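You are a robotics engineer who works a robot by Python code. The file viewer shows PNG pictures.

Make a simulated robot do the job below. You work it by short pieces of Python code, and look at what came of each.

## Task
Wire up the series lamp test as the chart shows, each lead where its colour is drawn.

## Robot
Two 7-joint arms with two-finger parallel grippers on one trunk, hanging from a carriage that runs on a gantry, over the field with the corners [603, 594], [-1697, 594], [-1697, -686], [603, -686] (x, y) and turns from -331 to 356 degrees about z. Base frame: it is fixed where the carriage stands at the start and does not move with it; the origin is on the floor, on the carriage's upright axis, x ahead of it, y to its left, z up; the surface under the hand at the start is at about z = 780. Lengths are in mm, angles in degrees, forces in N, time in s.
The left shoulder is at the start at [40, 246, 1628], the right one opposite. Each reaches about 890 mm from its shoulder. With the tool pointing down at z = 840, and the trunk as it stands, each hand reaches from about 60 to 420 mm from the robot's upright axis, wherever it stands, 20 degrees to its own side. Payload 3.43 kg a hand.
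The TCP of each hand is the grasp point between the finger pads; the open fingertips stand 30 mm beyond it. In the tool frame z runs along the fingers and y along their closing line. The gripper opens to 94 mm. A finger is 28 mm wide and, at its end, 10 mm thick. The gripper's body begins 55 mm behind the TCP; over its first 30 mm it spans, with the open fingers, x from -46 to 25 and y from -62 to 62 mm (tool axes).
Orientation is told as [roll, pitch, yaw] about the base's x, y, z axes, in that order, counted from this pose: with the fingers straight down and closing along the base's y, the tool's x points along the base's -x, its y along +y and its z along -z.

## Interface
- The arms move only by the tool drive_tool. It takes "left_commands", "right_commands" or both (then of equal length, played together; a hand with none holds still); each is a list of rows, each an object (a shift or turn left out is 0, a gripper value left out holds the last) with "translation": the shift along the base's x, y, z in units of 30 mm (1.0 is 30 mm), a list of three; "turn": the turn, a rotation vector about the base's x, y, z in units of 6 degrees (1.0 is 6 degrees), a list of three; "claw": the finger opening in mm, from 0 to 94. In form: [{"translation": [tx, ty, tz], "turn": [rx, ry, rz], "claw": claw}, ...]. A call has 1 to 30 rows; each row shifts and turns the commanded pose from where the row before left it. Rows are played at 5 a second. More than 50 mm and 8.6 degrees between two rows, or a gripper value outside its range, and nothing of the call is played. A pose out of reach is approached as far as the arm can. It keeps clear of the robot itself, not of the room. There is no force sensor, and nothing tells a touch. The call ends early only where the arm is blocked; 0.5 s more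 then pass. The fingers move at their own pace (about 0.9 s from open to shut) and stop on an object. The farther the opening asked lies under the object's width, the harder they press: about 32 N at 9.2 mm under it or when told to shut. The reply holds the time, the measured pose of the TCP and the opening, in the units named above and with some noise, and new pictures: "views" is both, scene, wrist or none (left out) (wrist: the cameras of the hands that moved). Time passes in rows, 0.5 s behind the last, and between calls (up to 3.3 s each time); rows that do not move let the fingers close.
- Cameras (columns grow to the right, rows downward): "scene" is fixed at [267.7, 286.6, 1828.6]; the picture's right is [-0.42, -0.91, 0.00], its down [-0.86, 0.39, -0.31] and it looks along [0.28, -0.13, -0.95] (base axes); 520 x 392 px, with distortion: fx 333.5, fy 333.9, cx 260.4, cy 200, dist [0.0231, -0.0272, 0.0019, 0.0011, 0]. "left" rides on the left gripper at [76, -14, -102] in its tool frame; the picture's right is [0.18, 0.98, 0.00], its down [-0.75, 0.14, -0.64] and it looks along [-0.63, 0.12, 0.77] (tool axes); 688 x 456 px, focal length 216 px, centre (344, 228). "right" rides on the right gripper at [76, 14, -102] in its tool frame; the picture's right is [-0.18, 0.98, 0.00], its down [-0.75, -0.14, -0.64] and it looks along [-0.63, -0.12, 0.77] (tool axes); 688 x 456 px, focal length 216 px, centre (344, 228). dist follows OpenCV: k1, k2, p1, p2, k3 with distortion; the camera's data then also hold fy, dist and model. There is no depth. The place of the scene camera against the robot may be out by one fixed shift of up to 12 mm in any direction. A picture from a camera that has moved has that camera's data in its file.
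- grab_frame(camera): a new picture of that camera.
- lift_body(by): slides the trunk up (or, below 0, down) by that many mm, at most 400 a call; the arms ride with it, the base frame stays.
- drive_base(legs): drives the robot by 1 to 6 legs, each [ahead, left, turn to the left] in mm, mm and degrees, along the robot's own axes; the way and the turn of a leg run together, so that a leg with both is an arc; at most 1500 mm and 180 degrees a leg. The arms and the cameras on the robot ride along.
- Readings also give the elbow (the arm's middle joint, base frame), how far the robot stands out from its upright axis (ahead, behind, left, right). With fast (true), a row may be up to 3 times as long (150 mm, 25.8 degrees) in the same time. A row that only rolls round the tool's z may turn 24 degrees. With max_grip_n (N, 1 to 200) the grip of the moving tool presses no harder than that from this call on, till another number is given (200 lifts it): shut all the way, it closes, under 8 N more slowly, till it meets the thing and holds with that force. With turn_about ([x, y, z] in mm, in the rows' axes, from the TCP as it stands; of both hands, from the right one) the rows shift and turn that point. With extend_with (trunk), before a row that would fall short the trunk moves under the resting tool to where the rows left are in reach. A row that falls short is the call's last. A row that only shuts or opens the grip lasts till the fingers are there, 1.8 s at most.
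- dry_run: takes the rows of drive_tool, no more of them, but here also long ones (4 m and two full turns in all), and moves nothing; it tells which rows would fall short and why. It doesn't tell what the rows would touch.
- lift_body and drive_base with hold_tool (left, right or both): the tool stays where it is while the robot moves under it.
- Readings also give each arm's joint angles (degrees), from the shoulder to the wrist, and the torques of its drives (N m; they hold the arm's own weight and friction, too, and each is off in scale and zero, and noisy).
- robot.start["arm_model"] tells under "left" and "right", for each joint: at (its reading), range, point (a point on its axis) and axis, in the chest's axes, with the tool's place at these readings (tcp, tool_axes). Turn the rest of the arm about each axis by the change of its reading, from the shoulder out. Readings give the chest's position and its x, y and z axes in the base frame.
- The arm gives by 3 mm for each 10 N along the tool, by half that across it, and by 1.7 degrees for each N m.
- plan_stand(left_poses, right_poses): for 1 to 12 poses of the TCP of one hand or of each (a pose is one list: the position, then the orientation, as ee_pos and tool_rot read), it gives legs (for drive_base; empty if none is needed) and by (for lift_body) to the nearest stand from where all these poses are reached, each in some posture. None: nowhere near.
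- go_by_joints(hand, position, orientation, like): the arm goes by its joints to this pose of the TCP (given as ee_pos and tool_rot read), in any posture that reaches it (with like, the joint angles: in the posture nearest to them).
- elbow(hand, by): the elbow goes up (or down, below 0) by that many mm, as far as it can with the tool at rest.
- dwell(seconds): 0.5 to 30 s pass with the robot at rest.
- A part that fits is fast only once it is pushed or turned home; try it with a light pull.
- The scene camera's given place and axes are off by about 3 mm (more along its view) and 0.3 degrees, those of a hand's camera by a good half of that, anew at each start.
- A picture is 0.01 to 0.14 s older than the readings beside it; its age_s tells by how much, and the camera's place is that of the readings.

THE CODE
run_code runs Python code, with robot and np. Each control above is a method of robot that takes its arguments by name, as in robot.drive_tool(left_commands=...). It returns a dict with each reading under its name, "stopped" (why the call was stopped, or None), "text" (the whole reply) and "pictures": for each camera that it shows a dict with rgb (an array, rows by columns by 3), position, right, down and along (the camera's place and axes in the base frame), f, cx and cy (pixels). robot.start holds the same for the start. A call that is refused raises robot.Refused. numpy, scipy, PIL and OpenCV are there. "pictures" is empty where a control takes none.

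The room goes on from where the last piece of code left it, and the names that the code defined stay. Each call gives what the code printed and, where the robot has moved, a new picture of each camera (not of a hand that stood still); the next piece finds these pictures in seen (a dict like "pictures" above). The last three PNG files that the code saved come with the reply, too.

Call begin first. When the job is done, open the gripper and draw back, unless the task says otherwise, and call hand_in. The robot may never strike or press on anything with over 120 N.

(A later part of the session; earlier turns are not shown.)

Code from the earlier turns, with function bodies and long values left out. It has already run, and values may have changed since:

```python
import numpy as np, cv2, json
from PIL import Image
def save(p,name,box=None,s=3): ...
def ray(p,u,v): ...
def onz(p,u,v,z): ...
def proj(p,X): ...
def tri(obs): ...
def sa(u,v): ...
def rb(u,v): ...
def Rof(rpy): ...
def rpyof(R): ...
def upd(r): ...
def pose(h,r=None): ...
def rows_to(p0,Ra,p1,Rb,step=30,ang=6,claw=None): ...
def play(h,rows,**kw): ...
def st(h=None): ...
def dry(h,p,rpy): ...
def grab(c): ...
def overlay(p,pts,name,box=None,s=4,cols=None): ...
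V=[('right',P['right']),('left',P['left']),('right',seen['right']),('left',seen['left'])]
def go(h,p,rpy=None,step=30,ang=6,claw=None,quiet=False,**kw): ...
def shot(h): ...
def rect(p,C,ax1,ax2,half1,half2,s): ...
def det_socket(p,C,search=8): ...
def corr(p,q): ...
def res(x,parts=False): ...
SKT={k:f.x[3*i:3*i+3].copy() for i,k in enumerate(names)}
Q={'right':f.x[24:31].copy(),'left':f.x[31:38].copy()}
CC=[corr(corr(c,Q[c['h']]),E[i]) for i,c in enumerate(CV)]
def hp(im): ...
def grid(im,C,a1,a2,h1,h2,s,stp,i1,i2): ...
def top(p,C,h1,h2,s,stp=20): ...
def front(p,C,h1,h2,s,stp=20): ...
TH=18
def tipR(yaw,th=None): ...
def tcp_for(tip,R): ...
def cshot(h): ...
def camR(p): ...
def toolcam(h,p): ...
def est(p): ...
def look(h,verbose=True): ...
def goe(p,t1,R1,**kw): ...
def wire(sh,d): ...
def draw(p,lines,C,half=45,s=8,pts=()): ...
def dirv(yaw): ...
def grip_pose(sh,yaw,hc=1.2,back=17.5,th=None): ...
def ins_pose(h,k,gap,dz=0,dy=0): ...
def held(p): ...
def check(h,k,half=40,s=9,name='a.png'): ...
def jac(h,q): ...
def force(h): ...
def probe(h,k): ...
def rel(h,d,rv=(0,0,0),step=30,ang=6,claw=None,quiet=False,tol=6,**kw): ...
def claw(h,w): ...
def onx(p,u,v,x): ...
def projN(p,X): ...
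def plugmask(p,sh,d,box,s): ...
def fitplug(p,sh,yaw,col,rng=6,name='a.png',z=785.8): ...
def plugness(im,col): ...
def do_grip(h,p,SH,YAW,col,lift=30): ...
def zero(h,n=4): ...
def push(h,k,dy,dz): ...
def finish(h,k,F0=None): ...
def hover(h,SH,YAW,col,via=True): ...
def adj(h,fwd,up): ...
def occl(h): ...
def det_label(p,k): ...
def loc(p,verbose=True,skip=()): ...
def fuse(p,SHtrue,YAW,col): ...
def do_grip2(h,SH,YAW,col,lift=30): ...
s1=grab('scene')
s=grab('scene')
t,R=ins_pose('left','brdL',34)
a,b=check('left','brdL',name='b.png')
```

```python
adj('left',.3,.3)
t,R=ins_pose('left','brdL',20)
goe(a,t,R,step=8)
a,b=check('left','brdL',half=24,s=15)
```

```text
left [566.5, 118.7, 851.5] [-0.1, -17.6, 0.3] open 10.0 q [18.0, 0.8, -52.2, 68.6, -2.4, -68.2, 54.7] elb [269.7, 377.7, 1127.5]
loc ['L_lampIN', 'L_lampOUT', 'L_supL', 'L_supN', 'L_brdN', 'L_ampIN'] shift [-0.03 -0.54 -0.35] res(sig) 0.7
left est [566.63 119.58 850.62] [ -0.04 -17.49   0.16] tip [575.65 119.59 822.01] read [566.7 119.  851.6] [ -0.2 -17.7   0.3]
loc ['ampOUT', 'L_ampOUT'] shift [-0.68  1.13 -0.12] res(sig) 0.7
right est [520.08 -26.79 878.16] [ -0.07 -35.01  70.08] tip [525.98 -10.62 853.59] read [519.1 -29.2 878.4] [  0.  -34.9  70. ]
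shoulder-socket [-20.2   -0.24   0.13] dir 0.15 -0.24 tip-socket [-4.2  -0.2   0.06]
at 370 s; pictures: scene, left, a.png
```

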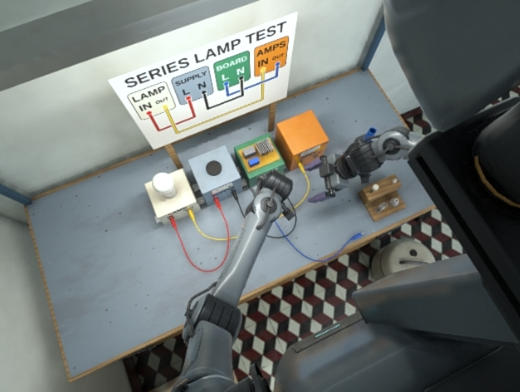

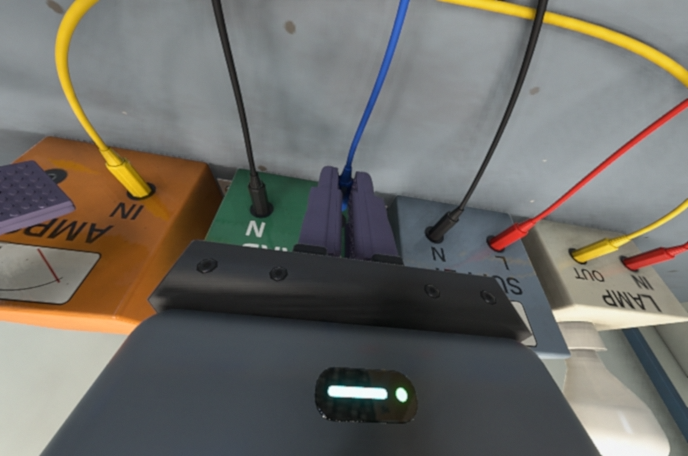

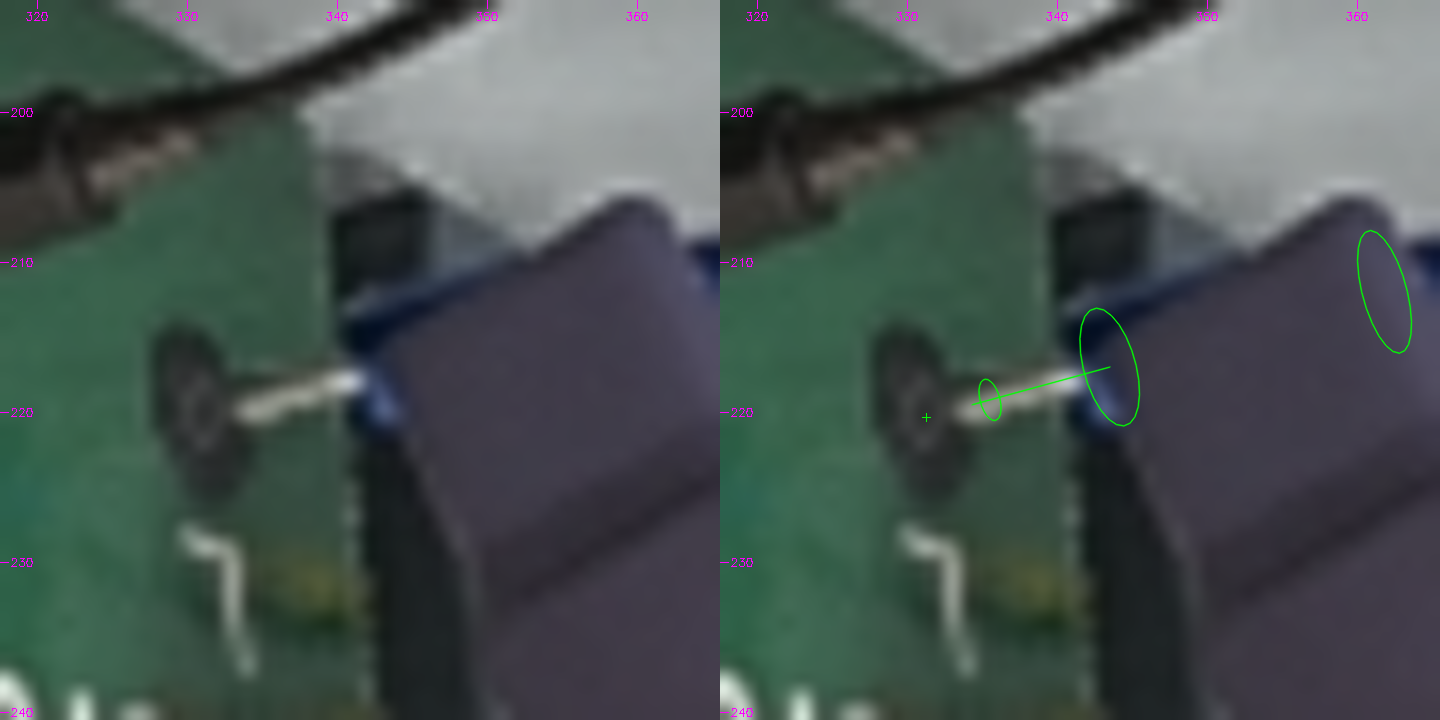

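```python
ok=push('left','brdL',.3,.1); print(ok)
if ok: a,b=finish('left','brdL')
else: a,b=check('left','brdL',half=24,s=15)
```

```text
sh-sock [-18.92   0.26  -0.06] dir 0.17 -0.21 F [ 0.2  0.1 -0.3] open 10.0
  sh-sock [-16.29   0.25  -0.29] dir 0.12 -0.16 F [-0.1  0.2  0.6] open 10.0
  sh-sock [-13.81  -0.01  -0.23] dir 0.22 -0.2 F [ 1.1 -0.5 -0.5] open 10.0
  sh-sock [-11.57   0.19   0.17] dir 0.11 -0.25 F [ 2.4 -0.2 -1. ] open 9.9
  sh-sock [-8.28  0.13  0.17] dir 0.22 -0.38 F [ 2.5 -1.  -1. ] open 9.9
  sh-sock [-6.45  0.16  0.12] dir 0.18 -0.39 F [ 4.6 -1.3 -1.9] open 9.9
  sh-sock [-5.18  0.16 -0.23] dir 0.14 -0.61 F [ 8.2 -1.6 -3. ] open 9.9
  sh-sock [-4.37  0.15 -0.8 ] dir 0.17 -0.79 F [10.  -1.7 -1.5] open 9.9
  sh-sock [-0.37  0.25 -0.79] dir 0.11 -0.85 F [ 8.6 -1.4 -1.5] open 9.9
  sh-sock [-0.29  0.32 -1.24] dir 0.09 -1.16 F [15.  -2.3 -5.5] open 9.9
True
  sh-sock [-0.31  0.3  -1.26] dir 0.1 -1.16 F [15.3 -2.4 -5.8] open 9.9
  sh-sock [-0.34  0.35 -0.4 ] dir 0.18 -0.14 F [-3.3  0.1  3.5] open 9.9
pull test: moved -0.03 at -3.3
  sh-sock [-0.24  0.26 -0.62] dir 0.15 -0.82 F [11.3 -2.1 -4. ] open 9.9
  sh-sock [-0.27  0.28 -0.12] dir 0.22 -0.18 F [-1.8 -0.8  3.3] open 10.0
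left opening 25.9
left [572.8, 119.4, 886.9] [-0.1, -17.5, 0.3] open 25.9 q [17.5, 1.3, -49.9, 75.0, -3.2, -73.9, 53.3] elb [269.7, 376.8, 1126.6]
loc ['L_lampIN', 'L_lampOUT', 'L_supL', 'L_supN', 'L_brdL', 'L_brdN', 'L_ampIN'] shift [ 0.18 -0.25  0.21] res(sig) 1.2
left est [572.25 119.36 886.22] [  0.01 -17.52   0.23] tip [581.29 119.4  857.61] read [572.8 119.3 886.8] [ -0.1 -17.5   0.3]
loc ['ampOUT', 'L_ampOUT'] shift [-0.67  1.09 -0.12] res(sig) 0.8
right est [520.09 -26.43 878.45] [ -0.07 -35.    70.08] tip [525.99 -10.26 853.87] read [519.8 -28.5 880.2] [  0.1 -35.   70. ]
at 387 s; pictures: scene, left, a.png
```

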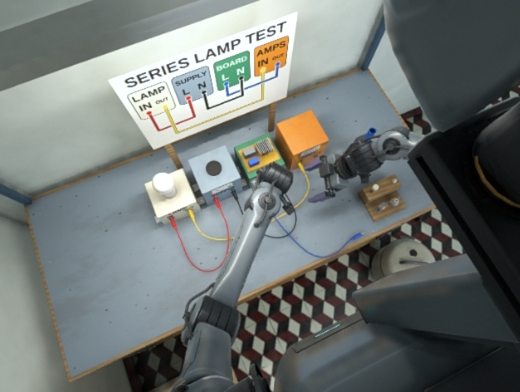

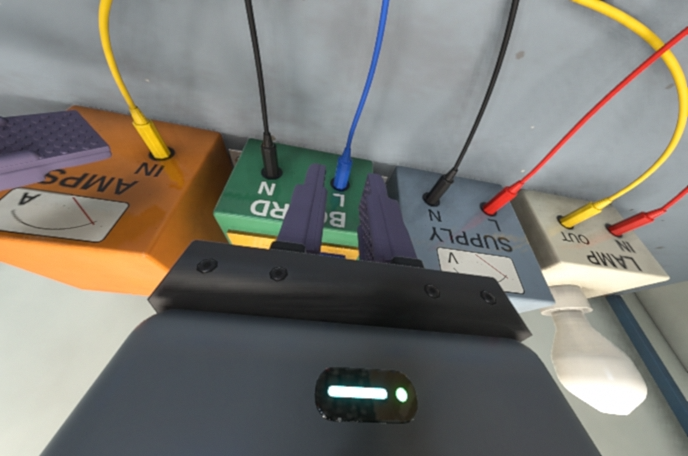

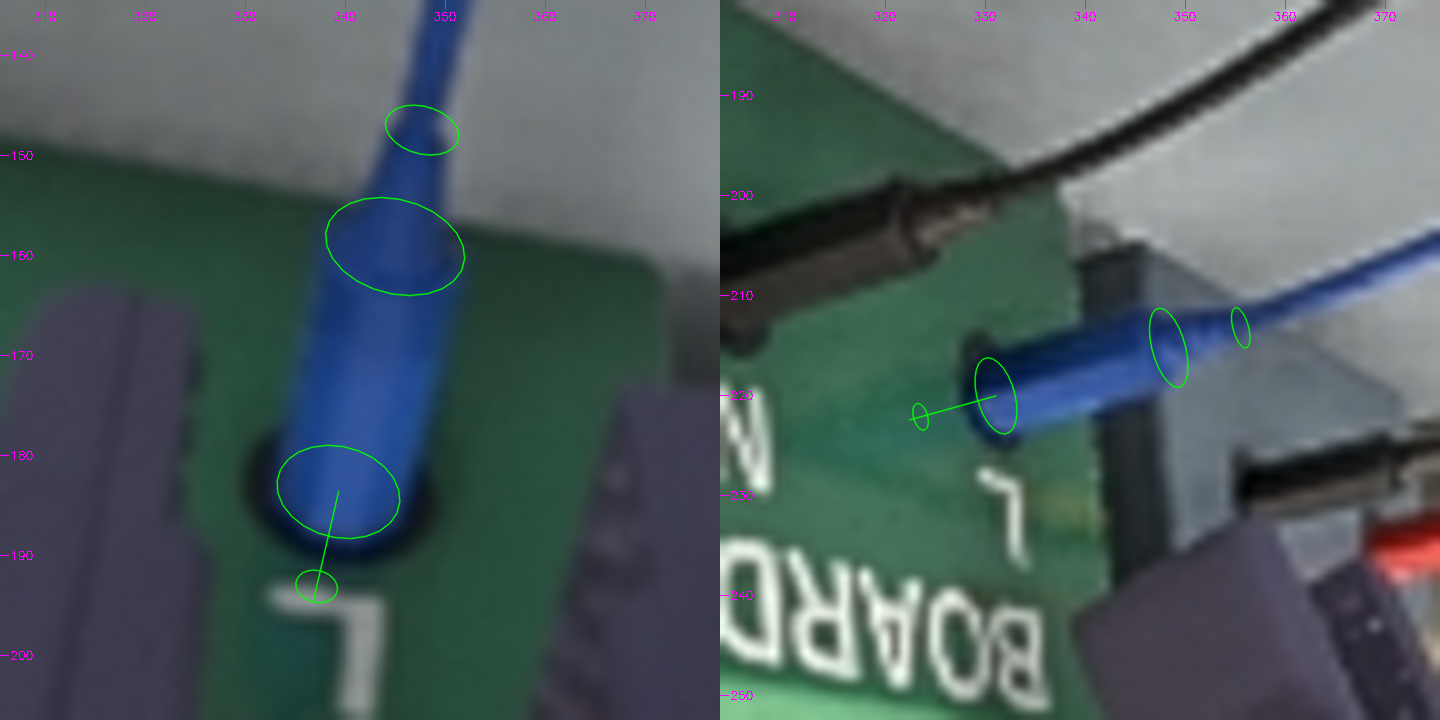

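```python
go('left',[520,220,915],[0,-25,-25],claw=94)
go('right',[470,-30,900],[0,-22,10],claw=24)
go('right',[385,-65,895],[0,-12,-45])
a=look('right'); Image.fromarray(top(a,[350,-80,786],110,80,4,10)).save('a.png')
t,R=grip_pose([327,-105,786],-90); dry('right',t,rpyof(R))
```

```text
left [520.0, 219.3, 913.7] [0.4, -25.1, -25.4] open 94.0 q [3.0, 21.2, -39.3, 101.8, -23.1, -64.2, 42.4] elb [193.0, 499.1, 1123.8]
right [470.9, -30.4, 897.6] [0.2, -22.1, 9.8] open 23.6 q [4.9, 42.7, -48.7, 109.6, -28.1, -59.1, 76.4] elb [190.3, -308.7, 1183.2]
right [382.3, -62.8, 894.2] [-0.2, -11.5, -44.7] open 23.6 q [-20.1, 26.6, -23.4, 115.5, -24.9, -82.5, 101.8] elb [68.1, -238.6, 1145.0]
loc ['L_brdN', 'L_ampIN'] shift [ 0.02 -0.51 -0.12] res(sig) 0.1
right est [384.24 -63.85 894.07] [ -0.43 -11.57 -44.65] tip [388.37 -68.23 864.68] read [383.4 -63.7 895. ] [ -0.2 -11.6 -44.6]
every row is in reach
at 394 s; pictures: scene, right, left, a.png
```

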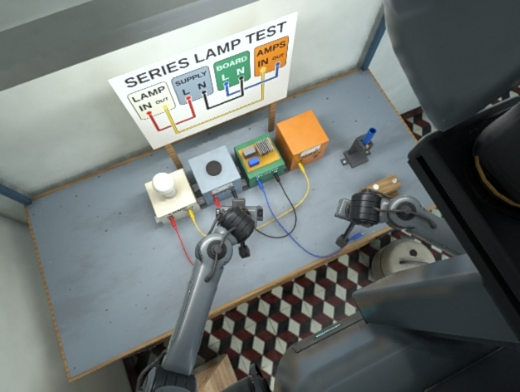

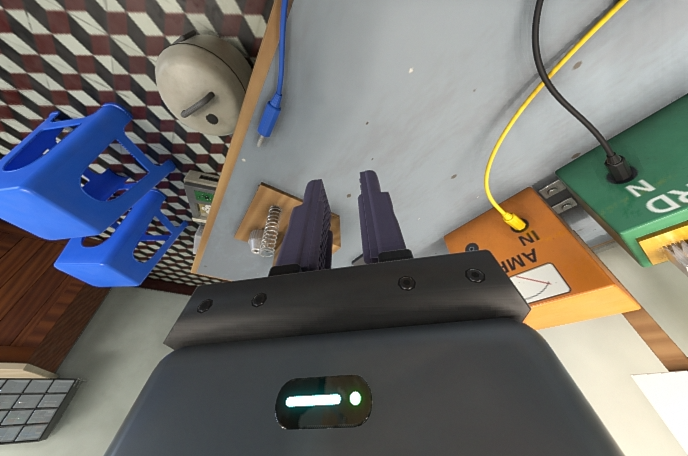

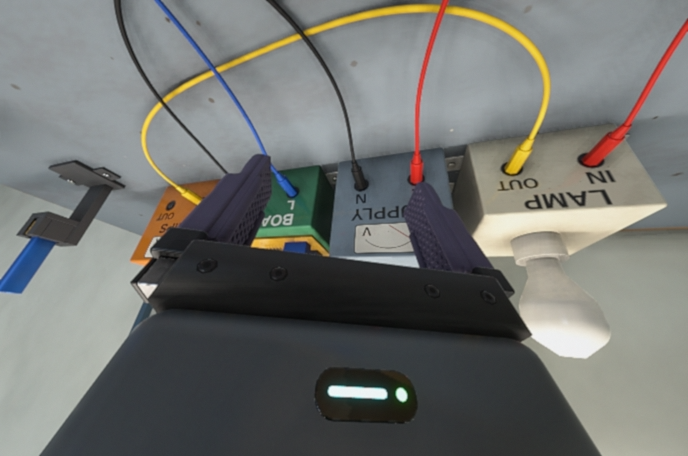

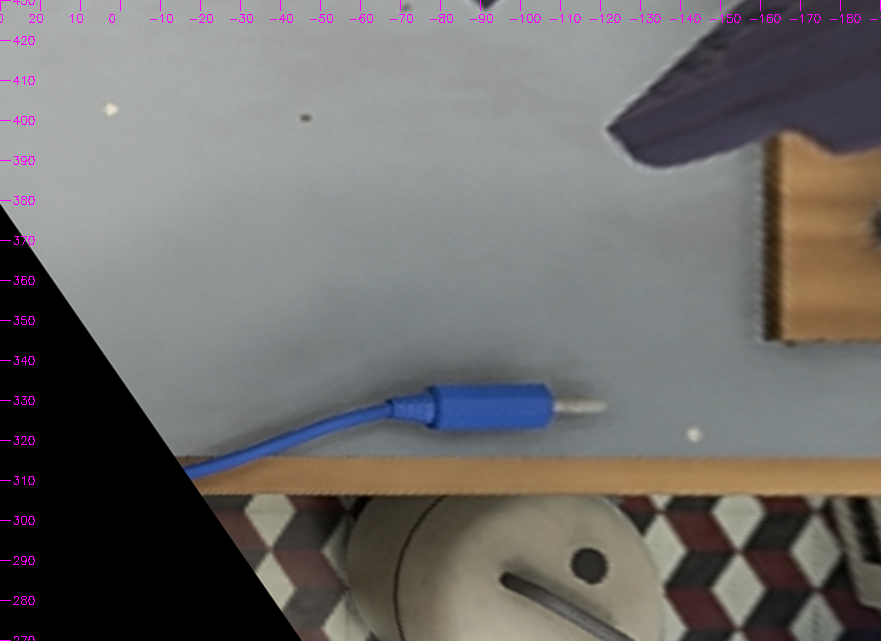

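```python
Image.fromarray(np.hstack([top(p,[312,-150,780],30,25,8,5) for p in(a,CC[2])])).save('c.png'); print(a['position'],CC[2]['position'])
SH0,Y0=fitplug(a,[328.5,-105,786],-89.5,'blue',4,None)
a,SH,YAW=hover('right',SH0,Y0,'blue')
```

```text
[326.54  13.79 976.73] [443.53  81.01 957.41]
plug [ 328.48 -104.77  785.8 ] -89.08 fill 0.9
right [329.6, -78.4, 849.2] [0.2, -18.3, -89.3] open 23.6 q [-15.4, 33.2, -42.8, 108.9, 2.7, -88.3, 136.1] elb [94.2, -265.3, 1151.3]
loc: no sockets
right est [330.16 -77.93 850.09] [  0.08 -18.21 -89.2 ] tip [330.33 -87.3  821.59] read [329.5 -77.9 848.7] [  0.2 -18.3 -89.2]
plug [ 329.13 -104.54  785.8 ] -89.0 fill 0.85
right [327.8, -77.7, 825.5] [0.2, -18.3, -89.2] open 23.6 q [-14.0, 32.5, -44.9, 104.3, 3.3, -85.1, 136.8] elb [98.9, -260.2, 1152.2]
loc: no sockets
right est [326.49 -76.89 825.54] [  0.16 -18.25 -89.1 ] tip [326.72 -86.28 797.05] read [327.8 -77.5 825.6] [  0.2 -18.3 -89.1]
plug [ 327.58 -102.59  785.8 ] -89.19 fill 0.77
at 398 s; pictures: scene, right, c.png, a.png, b.png
```

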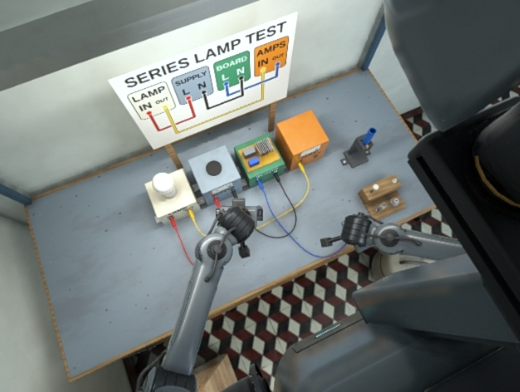

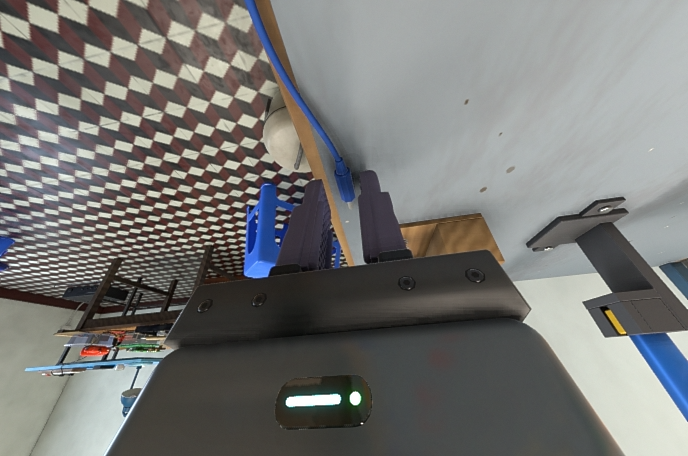

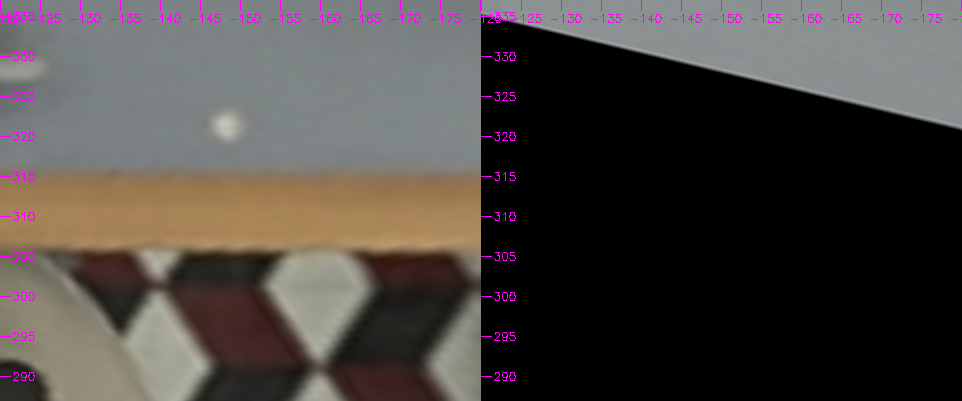

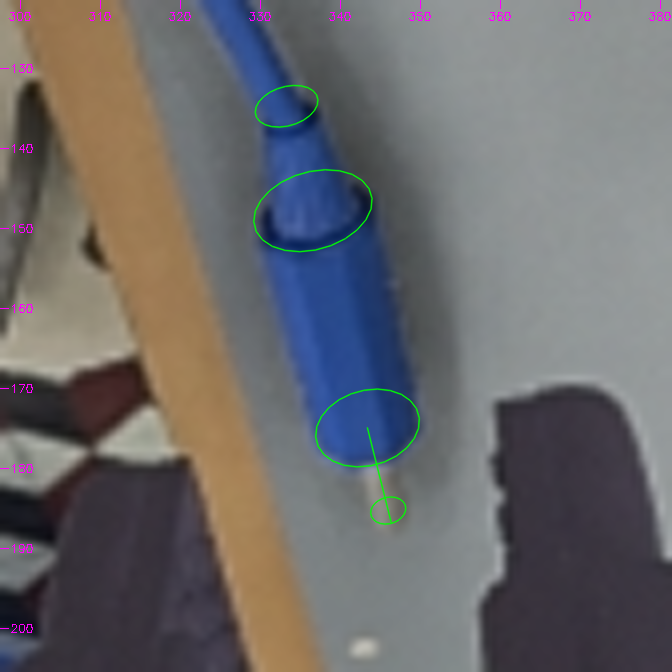

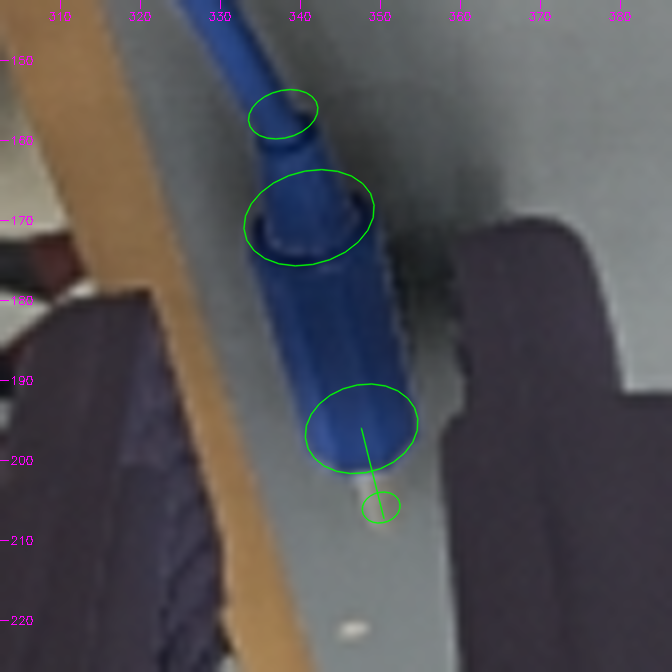

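```python
Image.fromarray(np.hstack([top(CC[2],[312,-290,780],30,25,8,5),top(corr(V[2][1],Q['right']),[312,-290,780],30,25,8,5)])).save('c.png')
```

```text
at 398 s; pictures: c.png
```

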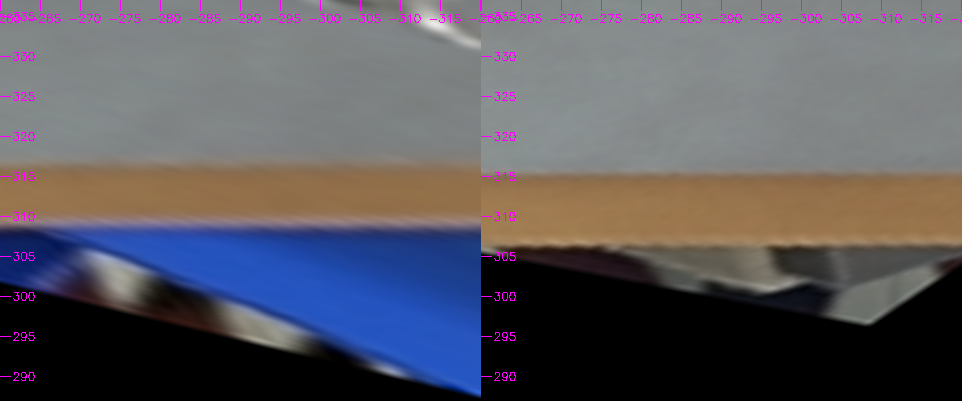

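```python
do_grip2('right',np.array([328.5,-104.5,785.8]),-89.1,'blue')
go('right',[400,-82,875],[0,-TH,-70],step=15)
go('right',[480,-86,872],[0,-TH,-30],step=15)
t,R=ins_pose('right','ampOUT',38)
go('right',t,rpyof(R),step=15)
go('left',[515,130,895],[0,-32,-55]); go('left',[520,58,880],[0,-35,-70])
a,b=check('right','ampOUT',name='b.png')
```

```text
plug [ 327.57 -102.54  785.8 ] -89.21 fill 0.77
fuse shift [ 0.84 -0.93  0.65] tip [327.57 -87.21 797.79]
plug [ 328.31 -104.33  785.8 ] -89.22 fill 0.78
right [329.5, -77.7, 813.8] [-0.2, -17.5, -89.1] open 23.6 q [-14.2, 31.2, -43.9, 101.9, 3.0, -83.1, 135.8] elb [96.1, -253.4, 1146.7]
plug [ 327.68 -102.86  785.8 ] -89.35 fill 0.63
fuse shift [ 0.76 -0.89  0.45] tip [328.75 -86.69 785.66]
plug [ 328.43 -104.43  785.8 ] -89.53 fill 0.64
in hand [-16.98  -0.55  35.14] [-0.95 -0.    0.3 ]
right opening 9.9
right [327.0, -77.6, 844.0] [-0.2, -17.5, -89.0] open 9.9 q [-16.2, 32.6, -41.9, 108.1, 3.3, -87.1, 134.6] elb [86.9, -260.9, 1152.9]
right [400.7, -82.5, 874.8] [-0.1, -18.3, -70.2] open 9.9 q [-11.1, 31.0, -36.5, 108.8, -5.6, -87.8, 118.5] elb [113.5, -256.9, 1143.8]
right [478.8, -85.2, 870.3] [0.0, -18.1, -30.3] open 9.9 q [-4.2, 32.1, -32.1, 102.6, -24.4, -72.2, 93.4] elb [153.0, -262.1, 1145.9]
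right [549.6, -88.1, 850.4] [-0.1, -17.4, 0.4] open 9.9 q [8.7, 32.9, -35.6, 88.2, -37.1, -54.7, 74.5] elb [219.2, -266.5, 1156.4]
left [513.7, 129.8, 895.4] [-0.1, -32.2, -55.1] open 94.0 q [10.6, 17.4, -46.7, 91.0, -31.9, -46.6, 27.6] elb [230.1, 475.3, 1123.4]
left [521.9, 59.2, 879.6] [-0.2, -35.3, -69.7] open 94.0 q [18.1, 9.0, -50.8, 76.4, -36.7, -37.5, 18.9] elb [273.0, 423.9, 1129.8]
loc ['L_brdN', 'L_ampIN'] shift [ 0.41 -0.65 -0.21] res(sig) 0.2
right est [550.1  -87.06 851.92] [ -0.15 -17.37   0.28] tip [559.06 -87.09 823.29] read [551.  -86.9 851.2] [ -0.1 -17.4   0.3]
loc ['L_brdL', 'L_brdN'] shift [-0.99 -1.27  0.26] res(sig) 0.5
left est [521.49  58.51 880.01] [ -0.33 -35.2  -69.59] tip [527.36  42.24 855.5 ] read [521.8  59.4 879.8] [ -0.2 -35.4 -69.7]
shoulder-socket [-37.73   0.68   1.82] dir 0.24 -0.23 tip-socket [-21.73   0.74   1.76]
at 411 s; pictures: scene, right, left, a.png, b.png
```

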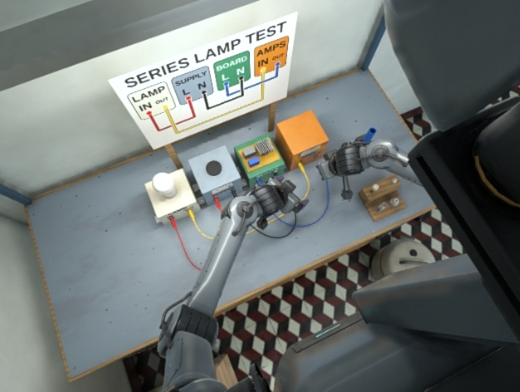

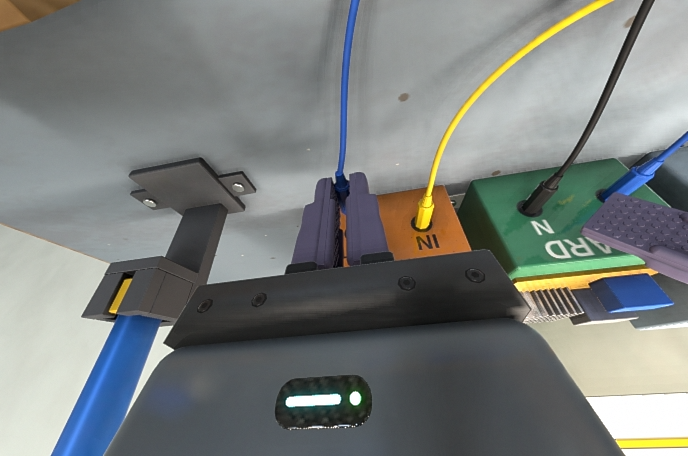

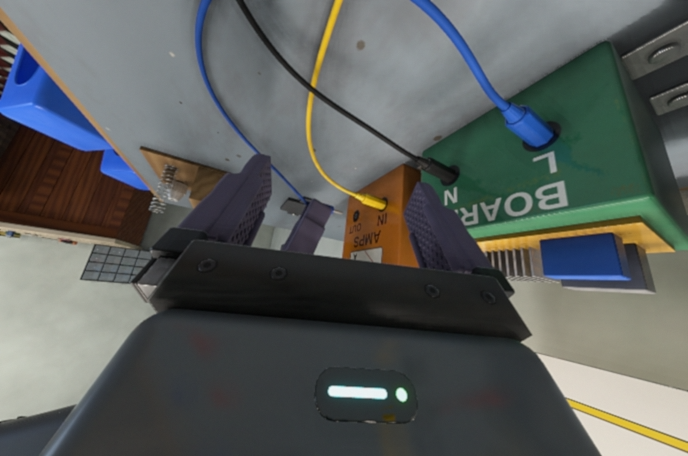

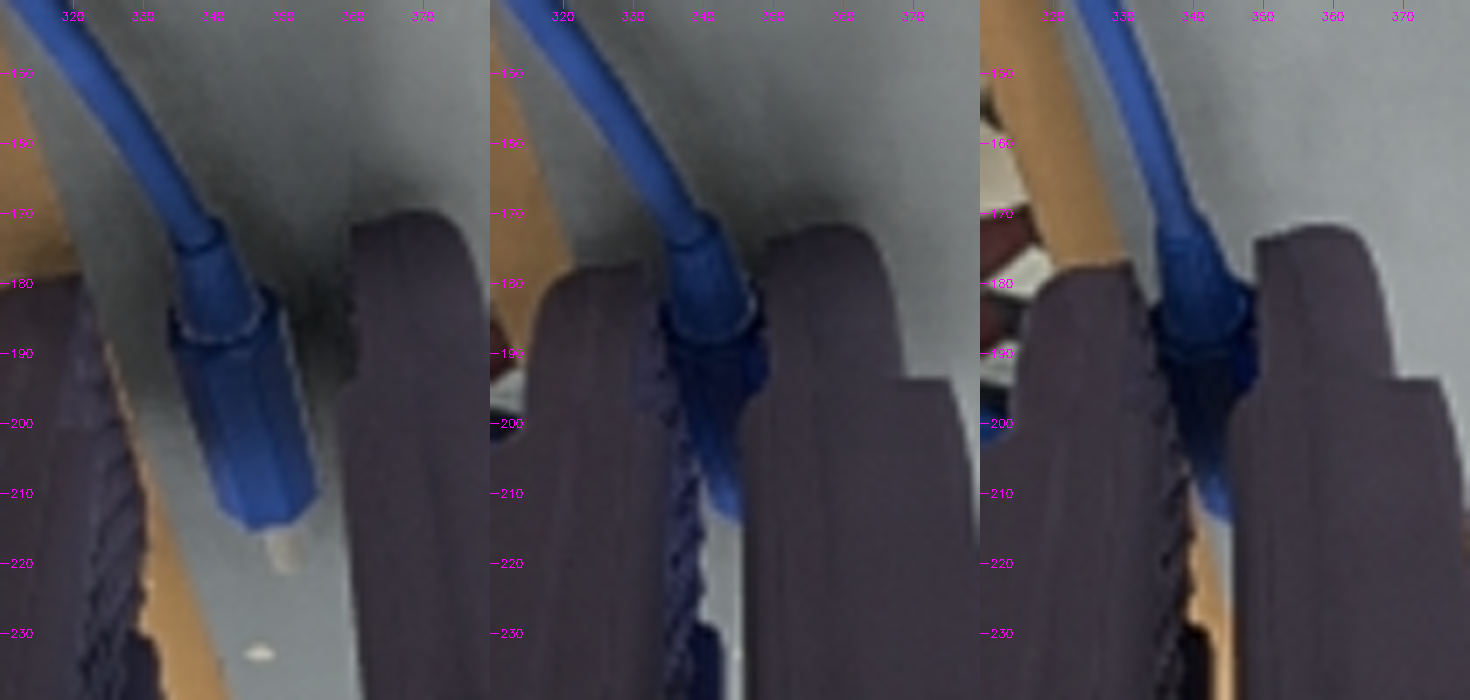

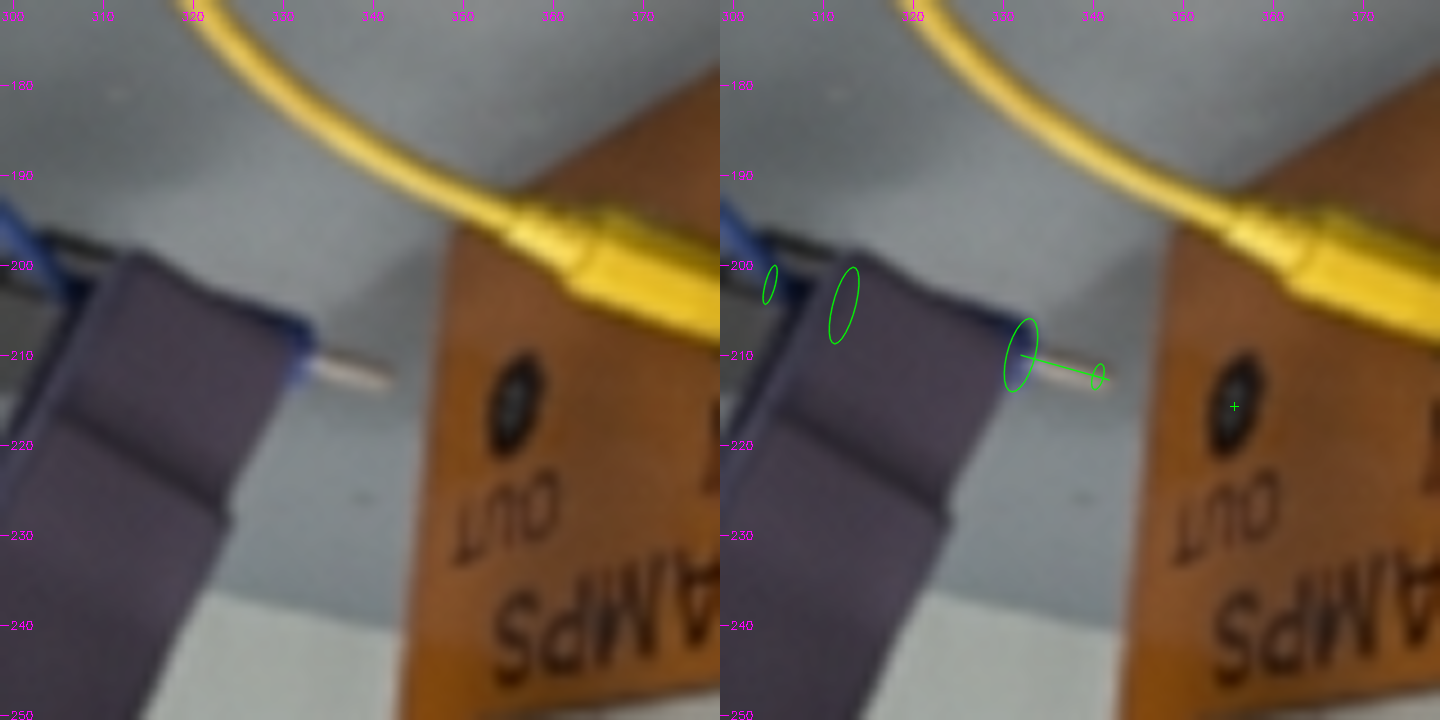

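```python
t,R=ins_pose('right','ampOUT',20)
goe(a,t,R,step=8)
a,b=check('right','ampOUT',half=24,s=15)
```

```text
right [568.0, -88.1, 849.9] [0.5, -17.6, 0.1] open 9.9 q [11.7, 31.8, -36.3, 84.5, -37.6, -53.0, 74.3] elb [231.0, -258.5, 1158.5]
loc ['L_brdN', 'L_ampIN'] shift [-0.31  0.56 -1.01] res(sig) 0.5
right est [568.48 -87.57 849.78] [  0.36 -17.59   0.09] tip [577.54 -87.37 821.18] read [567.9 -88.2 850. ] [  0.5 -17.7   0.1]
loc ['L_brdL', 'L_brdN'] shift [-0.9  -1.21  0.2 ] res(sig) 0.4
left est [521.49  58.48 879.92] [ -0.34 -35.19 -69.58] tip [527.35  42.21 855.41] read [521.7  59.4 879.8] [ -0.3 -35.3 -69.7]
shoulder-socket [-19.24   0.39  -0.22] dir 0.2 -0.01 tip-socket [-3.24  0.45 -0.22]
at 412 s; pictures: scene, right, a.png
```

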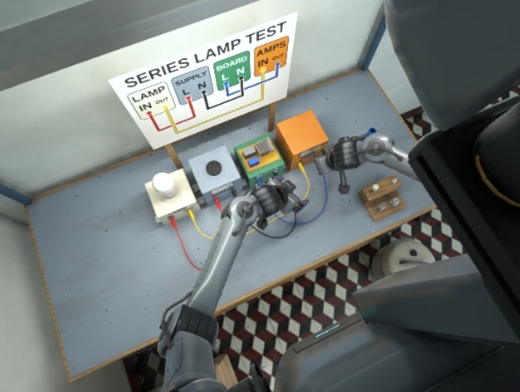

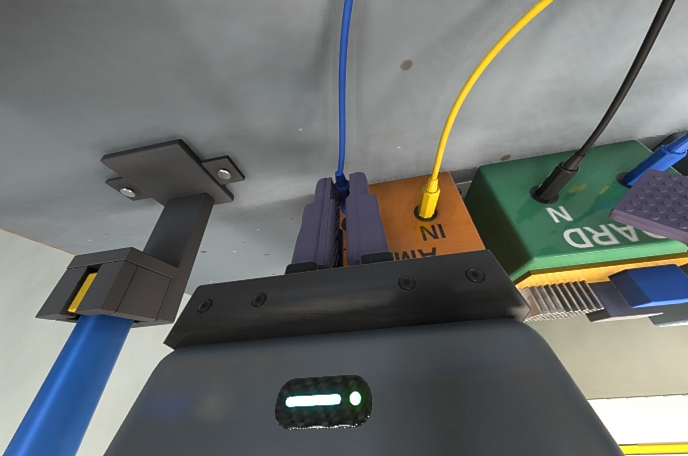

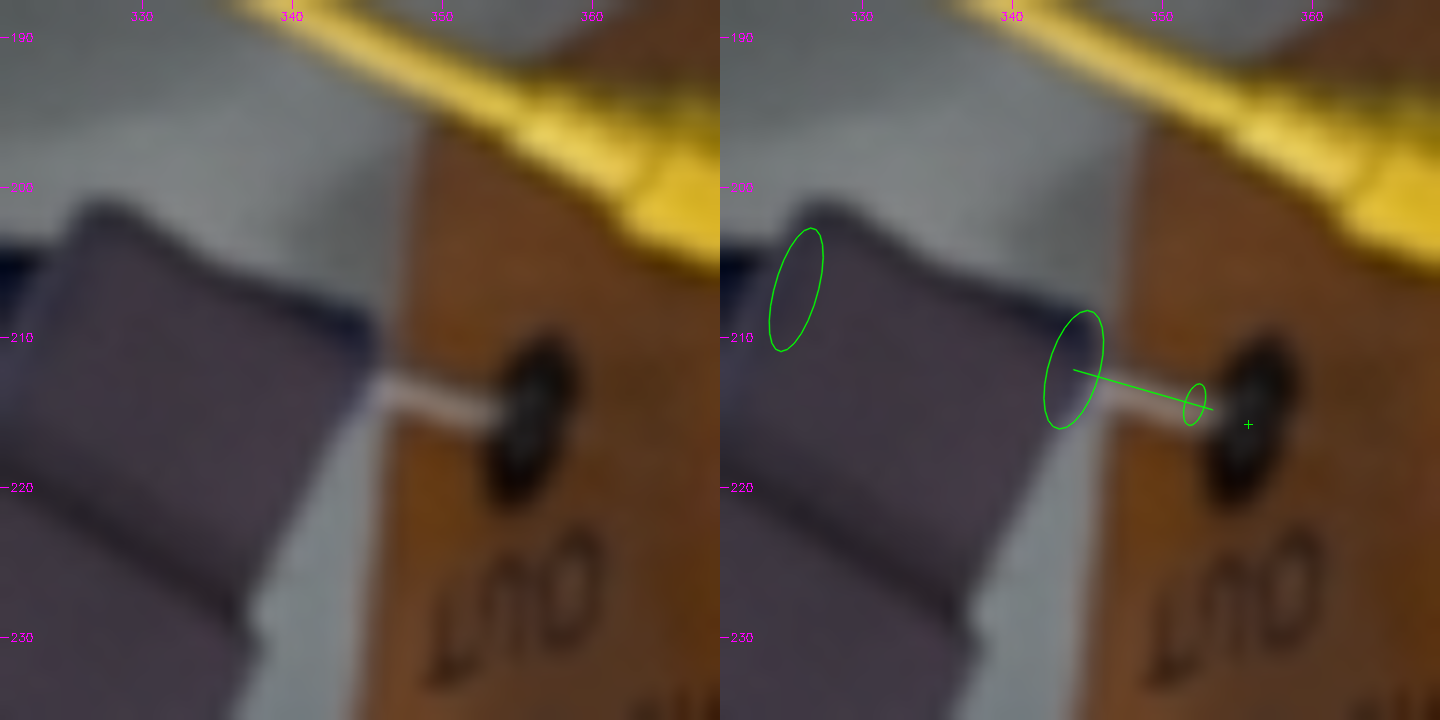

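```python
ok=push('right','ampOUT',-.4,.2); print(ok)
if ok: a,b=finish('right','ampOUT')
else: a,b=check('right','ampOUT',half=24,s=15)
```

```text
sh-sock [-18.01  -0.43   0.  ] dir 0.25 0.02 F [-0.  -0.1 -0. ] open 9.9
  sh-sock [-15.53  -0.63  -0.02] dir 0.25 -0.04 F [ 0.1 -0.1 -0. ] open 9.9
  sh-sock [-12.41   0.12   0.03] dir 0.36 0.01 F [ 0.8 -1.  -0.8] open 9.9
  sh-sock [-10.96   0.26  -0.03] dir 0.38 0.04 F [ 2.5 -1.4 -1.5] open 9.9
  sh-sock [-8.29 -0.02  0.33] dir 0.35 -0.08 F [ 1.8 -1.4 -0.6] open 9.9
  sh-sock [-6.18 -0.06  0.1 ] dir 0.44 -0.15 F [ 3.8 -1.1 -1.9] open 9.9
  sh-sock [-5.29 -0.08 -0.66] dir 0.13 -0.22 F [ 6.  -1.3 -1.3] open 9.9
  sh-sock [-4.01 -0.02 -1.43] dir 0.38 -0.48 F [ 8.4 -1.7 -2.2] open 9.9
  sh-sock [-1.41 -0.08 -1.67] dir 0.21 -0.58 F [ 9.1 -1.3 -2.8] open 9.9
  sh-sock [ 0.13  0.08 -1.78] dir 0.34 -0.93 F [ 9.8 -1.2 -1.5] open 9.9
  sh-sock [ 0.07 -0.01 -1.93] dir 0.43 -1.09 F [13.3 -1.7 -2.8] open 9.9
  sh-sock [ 0.1   0.12 -2.26] dir 0.41 -1.41 F [16.4 -1.8 -4.1] open 9.9
True
  sh-sock [ 0.09  0.12 -2.29] dir 0.41 -1.41 F [16.6 -1.8 -4.2] open 9.9
  sh-sock [ 0.14  0.13 -2.04] dir 0.17 -0.59 F [ 3.9 -1.1  2.8] open 9.9
  sh-sock [ 0.05  0.15 -1.13] dir 0.05 -0.25 F [ 0.9 -0.7  3.9] open 9.9
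  sh-sock [-0.06  0.05 -0.29] dir 0.08 0.04 F [-0.5 -1.3  3.4] open 9.9
  sh-sock [0.06 0.11 0.33] dir 0.08 0.3 F [-3.  -1.6  2.7] open 9.9
pull test: moved -0.03 at -3.0
  sh-sock [ 0.05 -0.08 -0.07] dir 0.15 -0.33 F [ 7.8 -1.  -1.6] open 9.9
  sh-sock [ 0.29  0.16 -0.55] dir 0.21 -0.77 F [10.6 -1.  -2.5] open 9.9
  sh-sock [ 0.56  0.28 -0.78] dir 0.1 -0.13 F [ 1.6 -0.5  1.8] open 9.9
right opening 25.8
right [576.8, -89.0, 887.1] [0.2, -17.5, 0.0] open 25.8 q [12.1, 31.6, -31.2, 88.9, -47.3, -57.1, 79.7] elb [236.3, -261.6, 1158.8]
loc ['L_brdN', 'L_ampIN'] shift [-0.01  0.16 -0.12] res(sig) 0.4
right est [576.39 -88.99 886.56] [  0.08 -17.5   -0.07] tip [585.41 -88.96 857.95] read [576.7 -89.1 887. ] [  0.2 -17.5   0. ]
loc ['L_brdL', 'L_brdN'] shift [-0.95 -1.25  0.21] res(sig) 0.4
left est [521.45  58.55 879.94] [ -0.34 -35.19 -69.58] tip [527.31  42.28 855.42] read [520.9  59.2 879.7] [ -0.3 -35.3 -69.7]
at 435 s; pictures: scene, right, a.png
```

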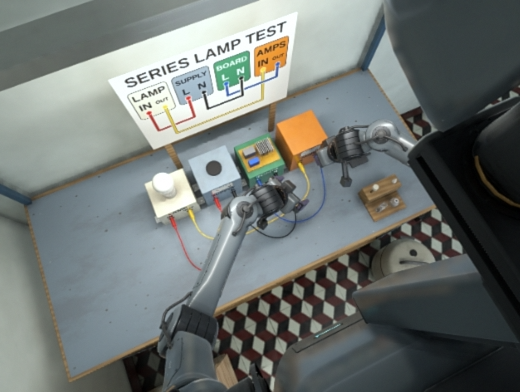

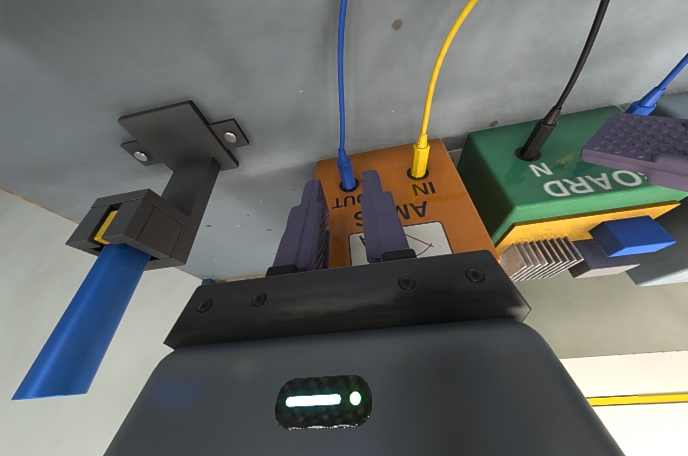

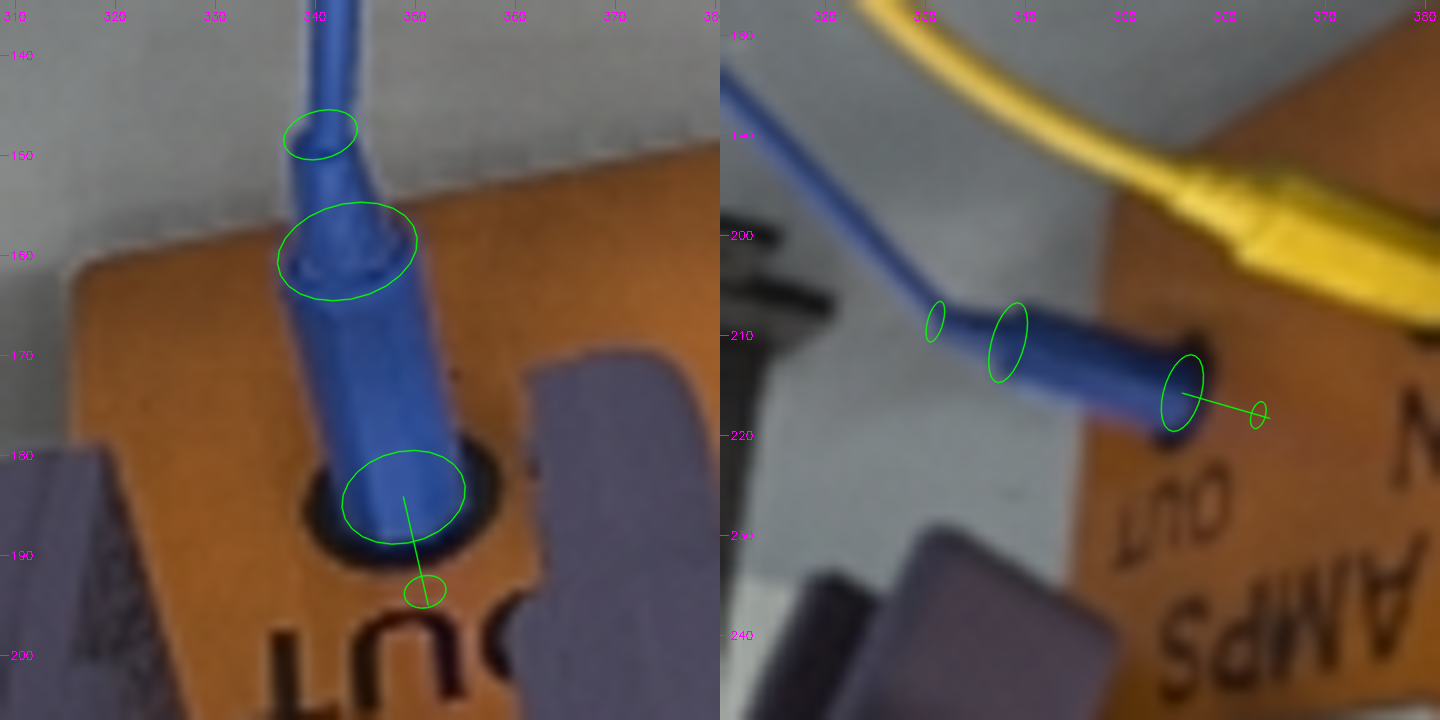

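```python
go('left',[500,200,930],[0,-25,-30]); go('left',[470,450,950],[0,-18,0])
rel('right',[-40,0,30],claw=94)
FV=[]
for y in(-55,90,240):
    go('right',[545,y,915],[0,-10,0]); FV.append(look('right'))
go('right',[470,0,960],[0,-15,0])
go('left',[545,385,915],[0,-10,0]); FV.append(look('left'))
go('left',[470,450,960],[0,-15,0])
ims=[]
for k,p in zip(['lampIN','lampOUT','supL','supN','brdL','brdN','ampIN','ampOUT'],[FV[i] for i in(3,3,2,2,1,1,0,0)]):
    im=draw(p,wire(SKT[k],[1,0,0])[:3],SKT[k]-[12,0,0],30,6)[::-1,::-1][:354,:354].copy(); cv2.putText(im,k,(5,20),0,.7,(255,255,255),2); ims.append(im)
Image.fromarray(np.vstack([np.hstack(ims[:4]),np.hstack(ims[4:])])).save('a.png')
```

```text
left [500.2, 199.9, 931.2] [0.0, -24.7, -30.0] open 94.0 q [2.1, 20.2, -39.1, 105.4, -28.8, -66.7, 43.5] elb [185.7, 493.8, 1118.3]
left [470.6, 452.3, 949.4] [-0.2, -17.8, -0.1] open 94.0 q [-15.4, 11.4, 13.8, 114.0, -68.0, -71.6, 61.3] elb [90.8, 471.9, 1119.3]
right [537.3, -88.9, 915.1] [0.2, -17.9, 0.0] open 93.7 q [5.7, 33.7, -26.2, 100.2, -54.8, -60.9, 86.8] elb [203.0, -274.7, 1159.5]
right [544.0, -56.9, 915.9] [0.2, -10.1, 0.1] open 93.7 q [12.0, 22.2, -21.5, 90.9, -75.7, -67.7, 96.8] elb [243.8, -214.9, 1139.3]
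loc ['L_supN', 'L_brdL', 'L_ampIN', 'L_ampOUT'] shift [0.77 0.68 0.97] res(sig) 0.7
right est [544.51 -55.08 914.67] [  0.2  -10.15   0.02] tip [549.8  -54.98 885.14] read [544.5 -56.4 916. ] [  0.2 -10.1   0.1]
right [546.0, 90.9, 914.1] [-0.4, -9.8, 0.0] open 93.7 q [18.2, 8.1, -34.1, 82.9, -68.0, -78.1, 100.6] elb [275.7, -127.5, 1133.5]
loc ['L_lampOUT', 'L_supL', 'L_brdL', 'L_brdN', 'L_ampOUT'] shift [-0.27  0.48 -0.99] res(sig) 0.5
right est [545.46  90.89 914.19] [-0.29 -9.82  0.1 ] tip [550.57  90.75 884.63] read [545.8  90.6 914. ] [-0.3 -9.9  0.1]
right [544.1, 241.8, 916.2] [-0.1, -10.0, -0.1] open 93.7 q [28.4, -6.2, -50.3, 65.2, -51.5, -77.0, 100.5] elb [325.7, -34.4, 1163.4]
loc ['L_lampIN', 'L_supL', 'L_supN', 'L_brdN', 'L_ampIN'] shift [ 0.32 -0.38  1.37] res(sig) 1.0
right est [544.26 240.71 916.05] [  0.01 -10.04  -0.05] tip [549.49 240.71 886.51] read [544.  241.5 916.1] [  0.  -10.   -0.1]
right [468.8, -1.8, 959.7] [0.3, -14.9, -0.1] open 93.7 q [-8.9, 7.0, -9.4, 113.4, -66.8, -87.0, 78.2] elb [127.7, -131.2, 1105.3]
left [544.2, 384.0, 915.3] [-0.1, -10.3, -0.1] open 94.0 q [1.1, 8.2, 1.0, 94.4, -60.8, -80.5, 60.7] elb [188.3, 443.2, 1108.7]
loc ['L_lampIN', 'L_lampOUT', 'L_supN', 'L_brdL'] shift [ 0.41 -1.11  0.44] res(sig) 1.2
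left est [544.68 383.74 914.77] [  0.05 -10.38  -0.21] tip [550.09 383.75 885.26] read [544.3 383.8 915.5] [ -0.  -10.5  -0.1]
left [470.5, 449.9, 958.2] [-0.4, -14.9, 0.2] open 94.0 q [-9.6, -10.5, 30.1, 114.5, -69.8, -85.8, 38.4] elb [119.3, 350.3, 1106.9]
at 450 s; pictures: scene, right, left, a.png
```

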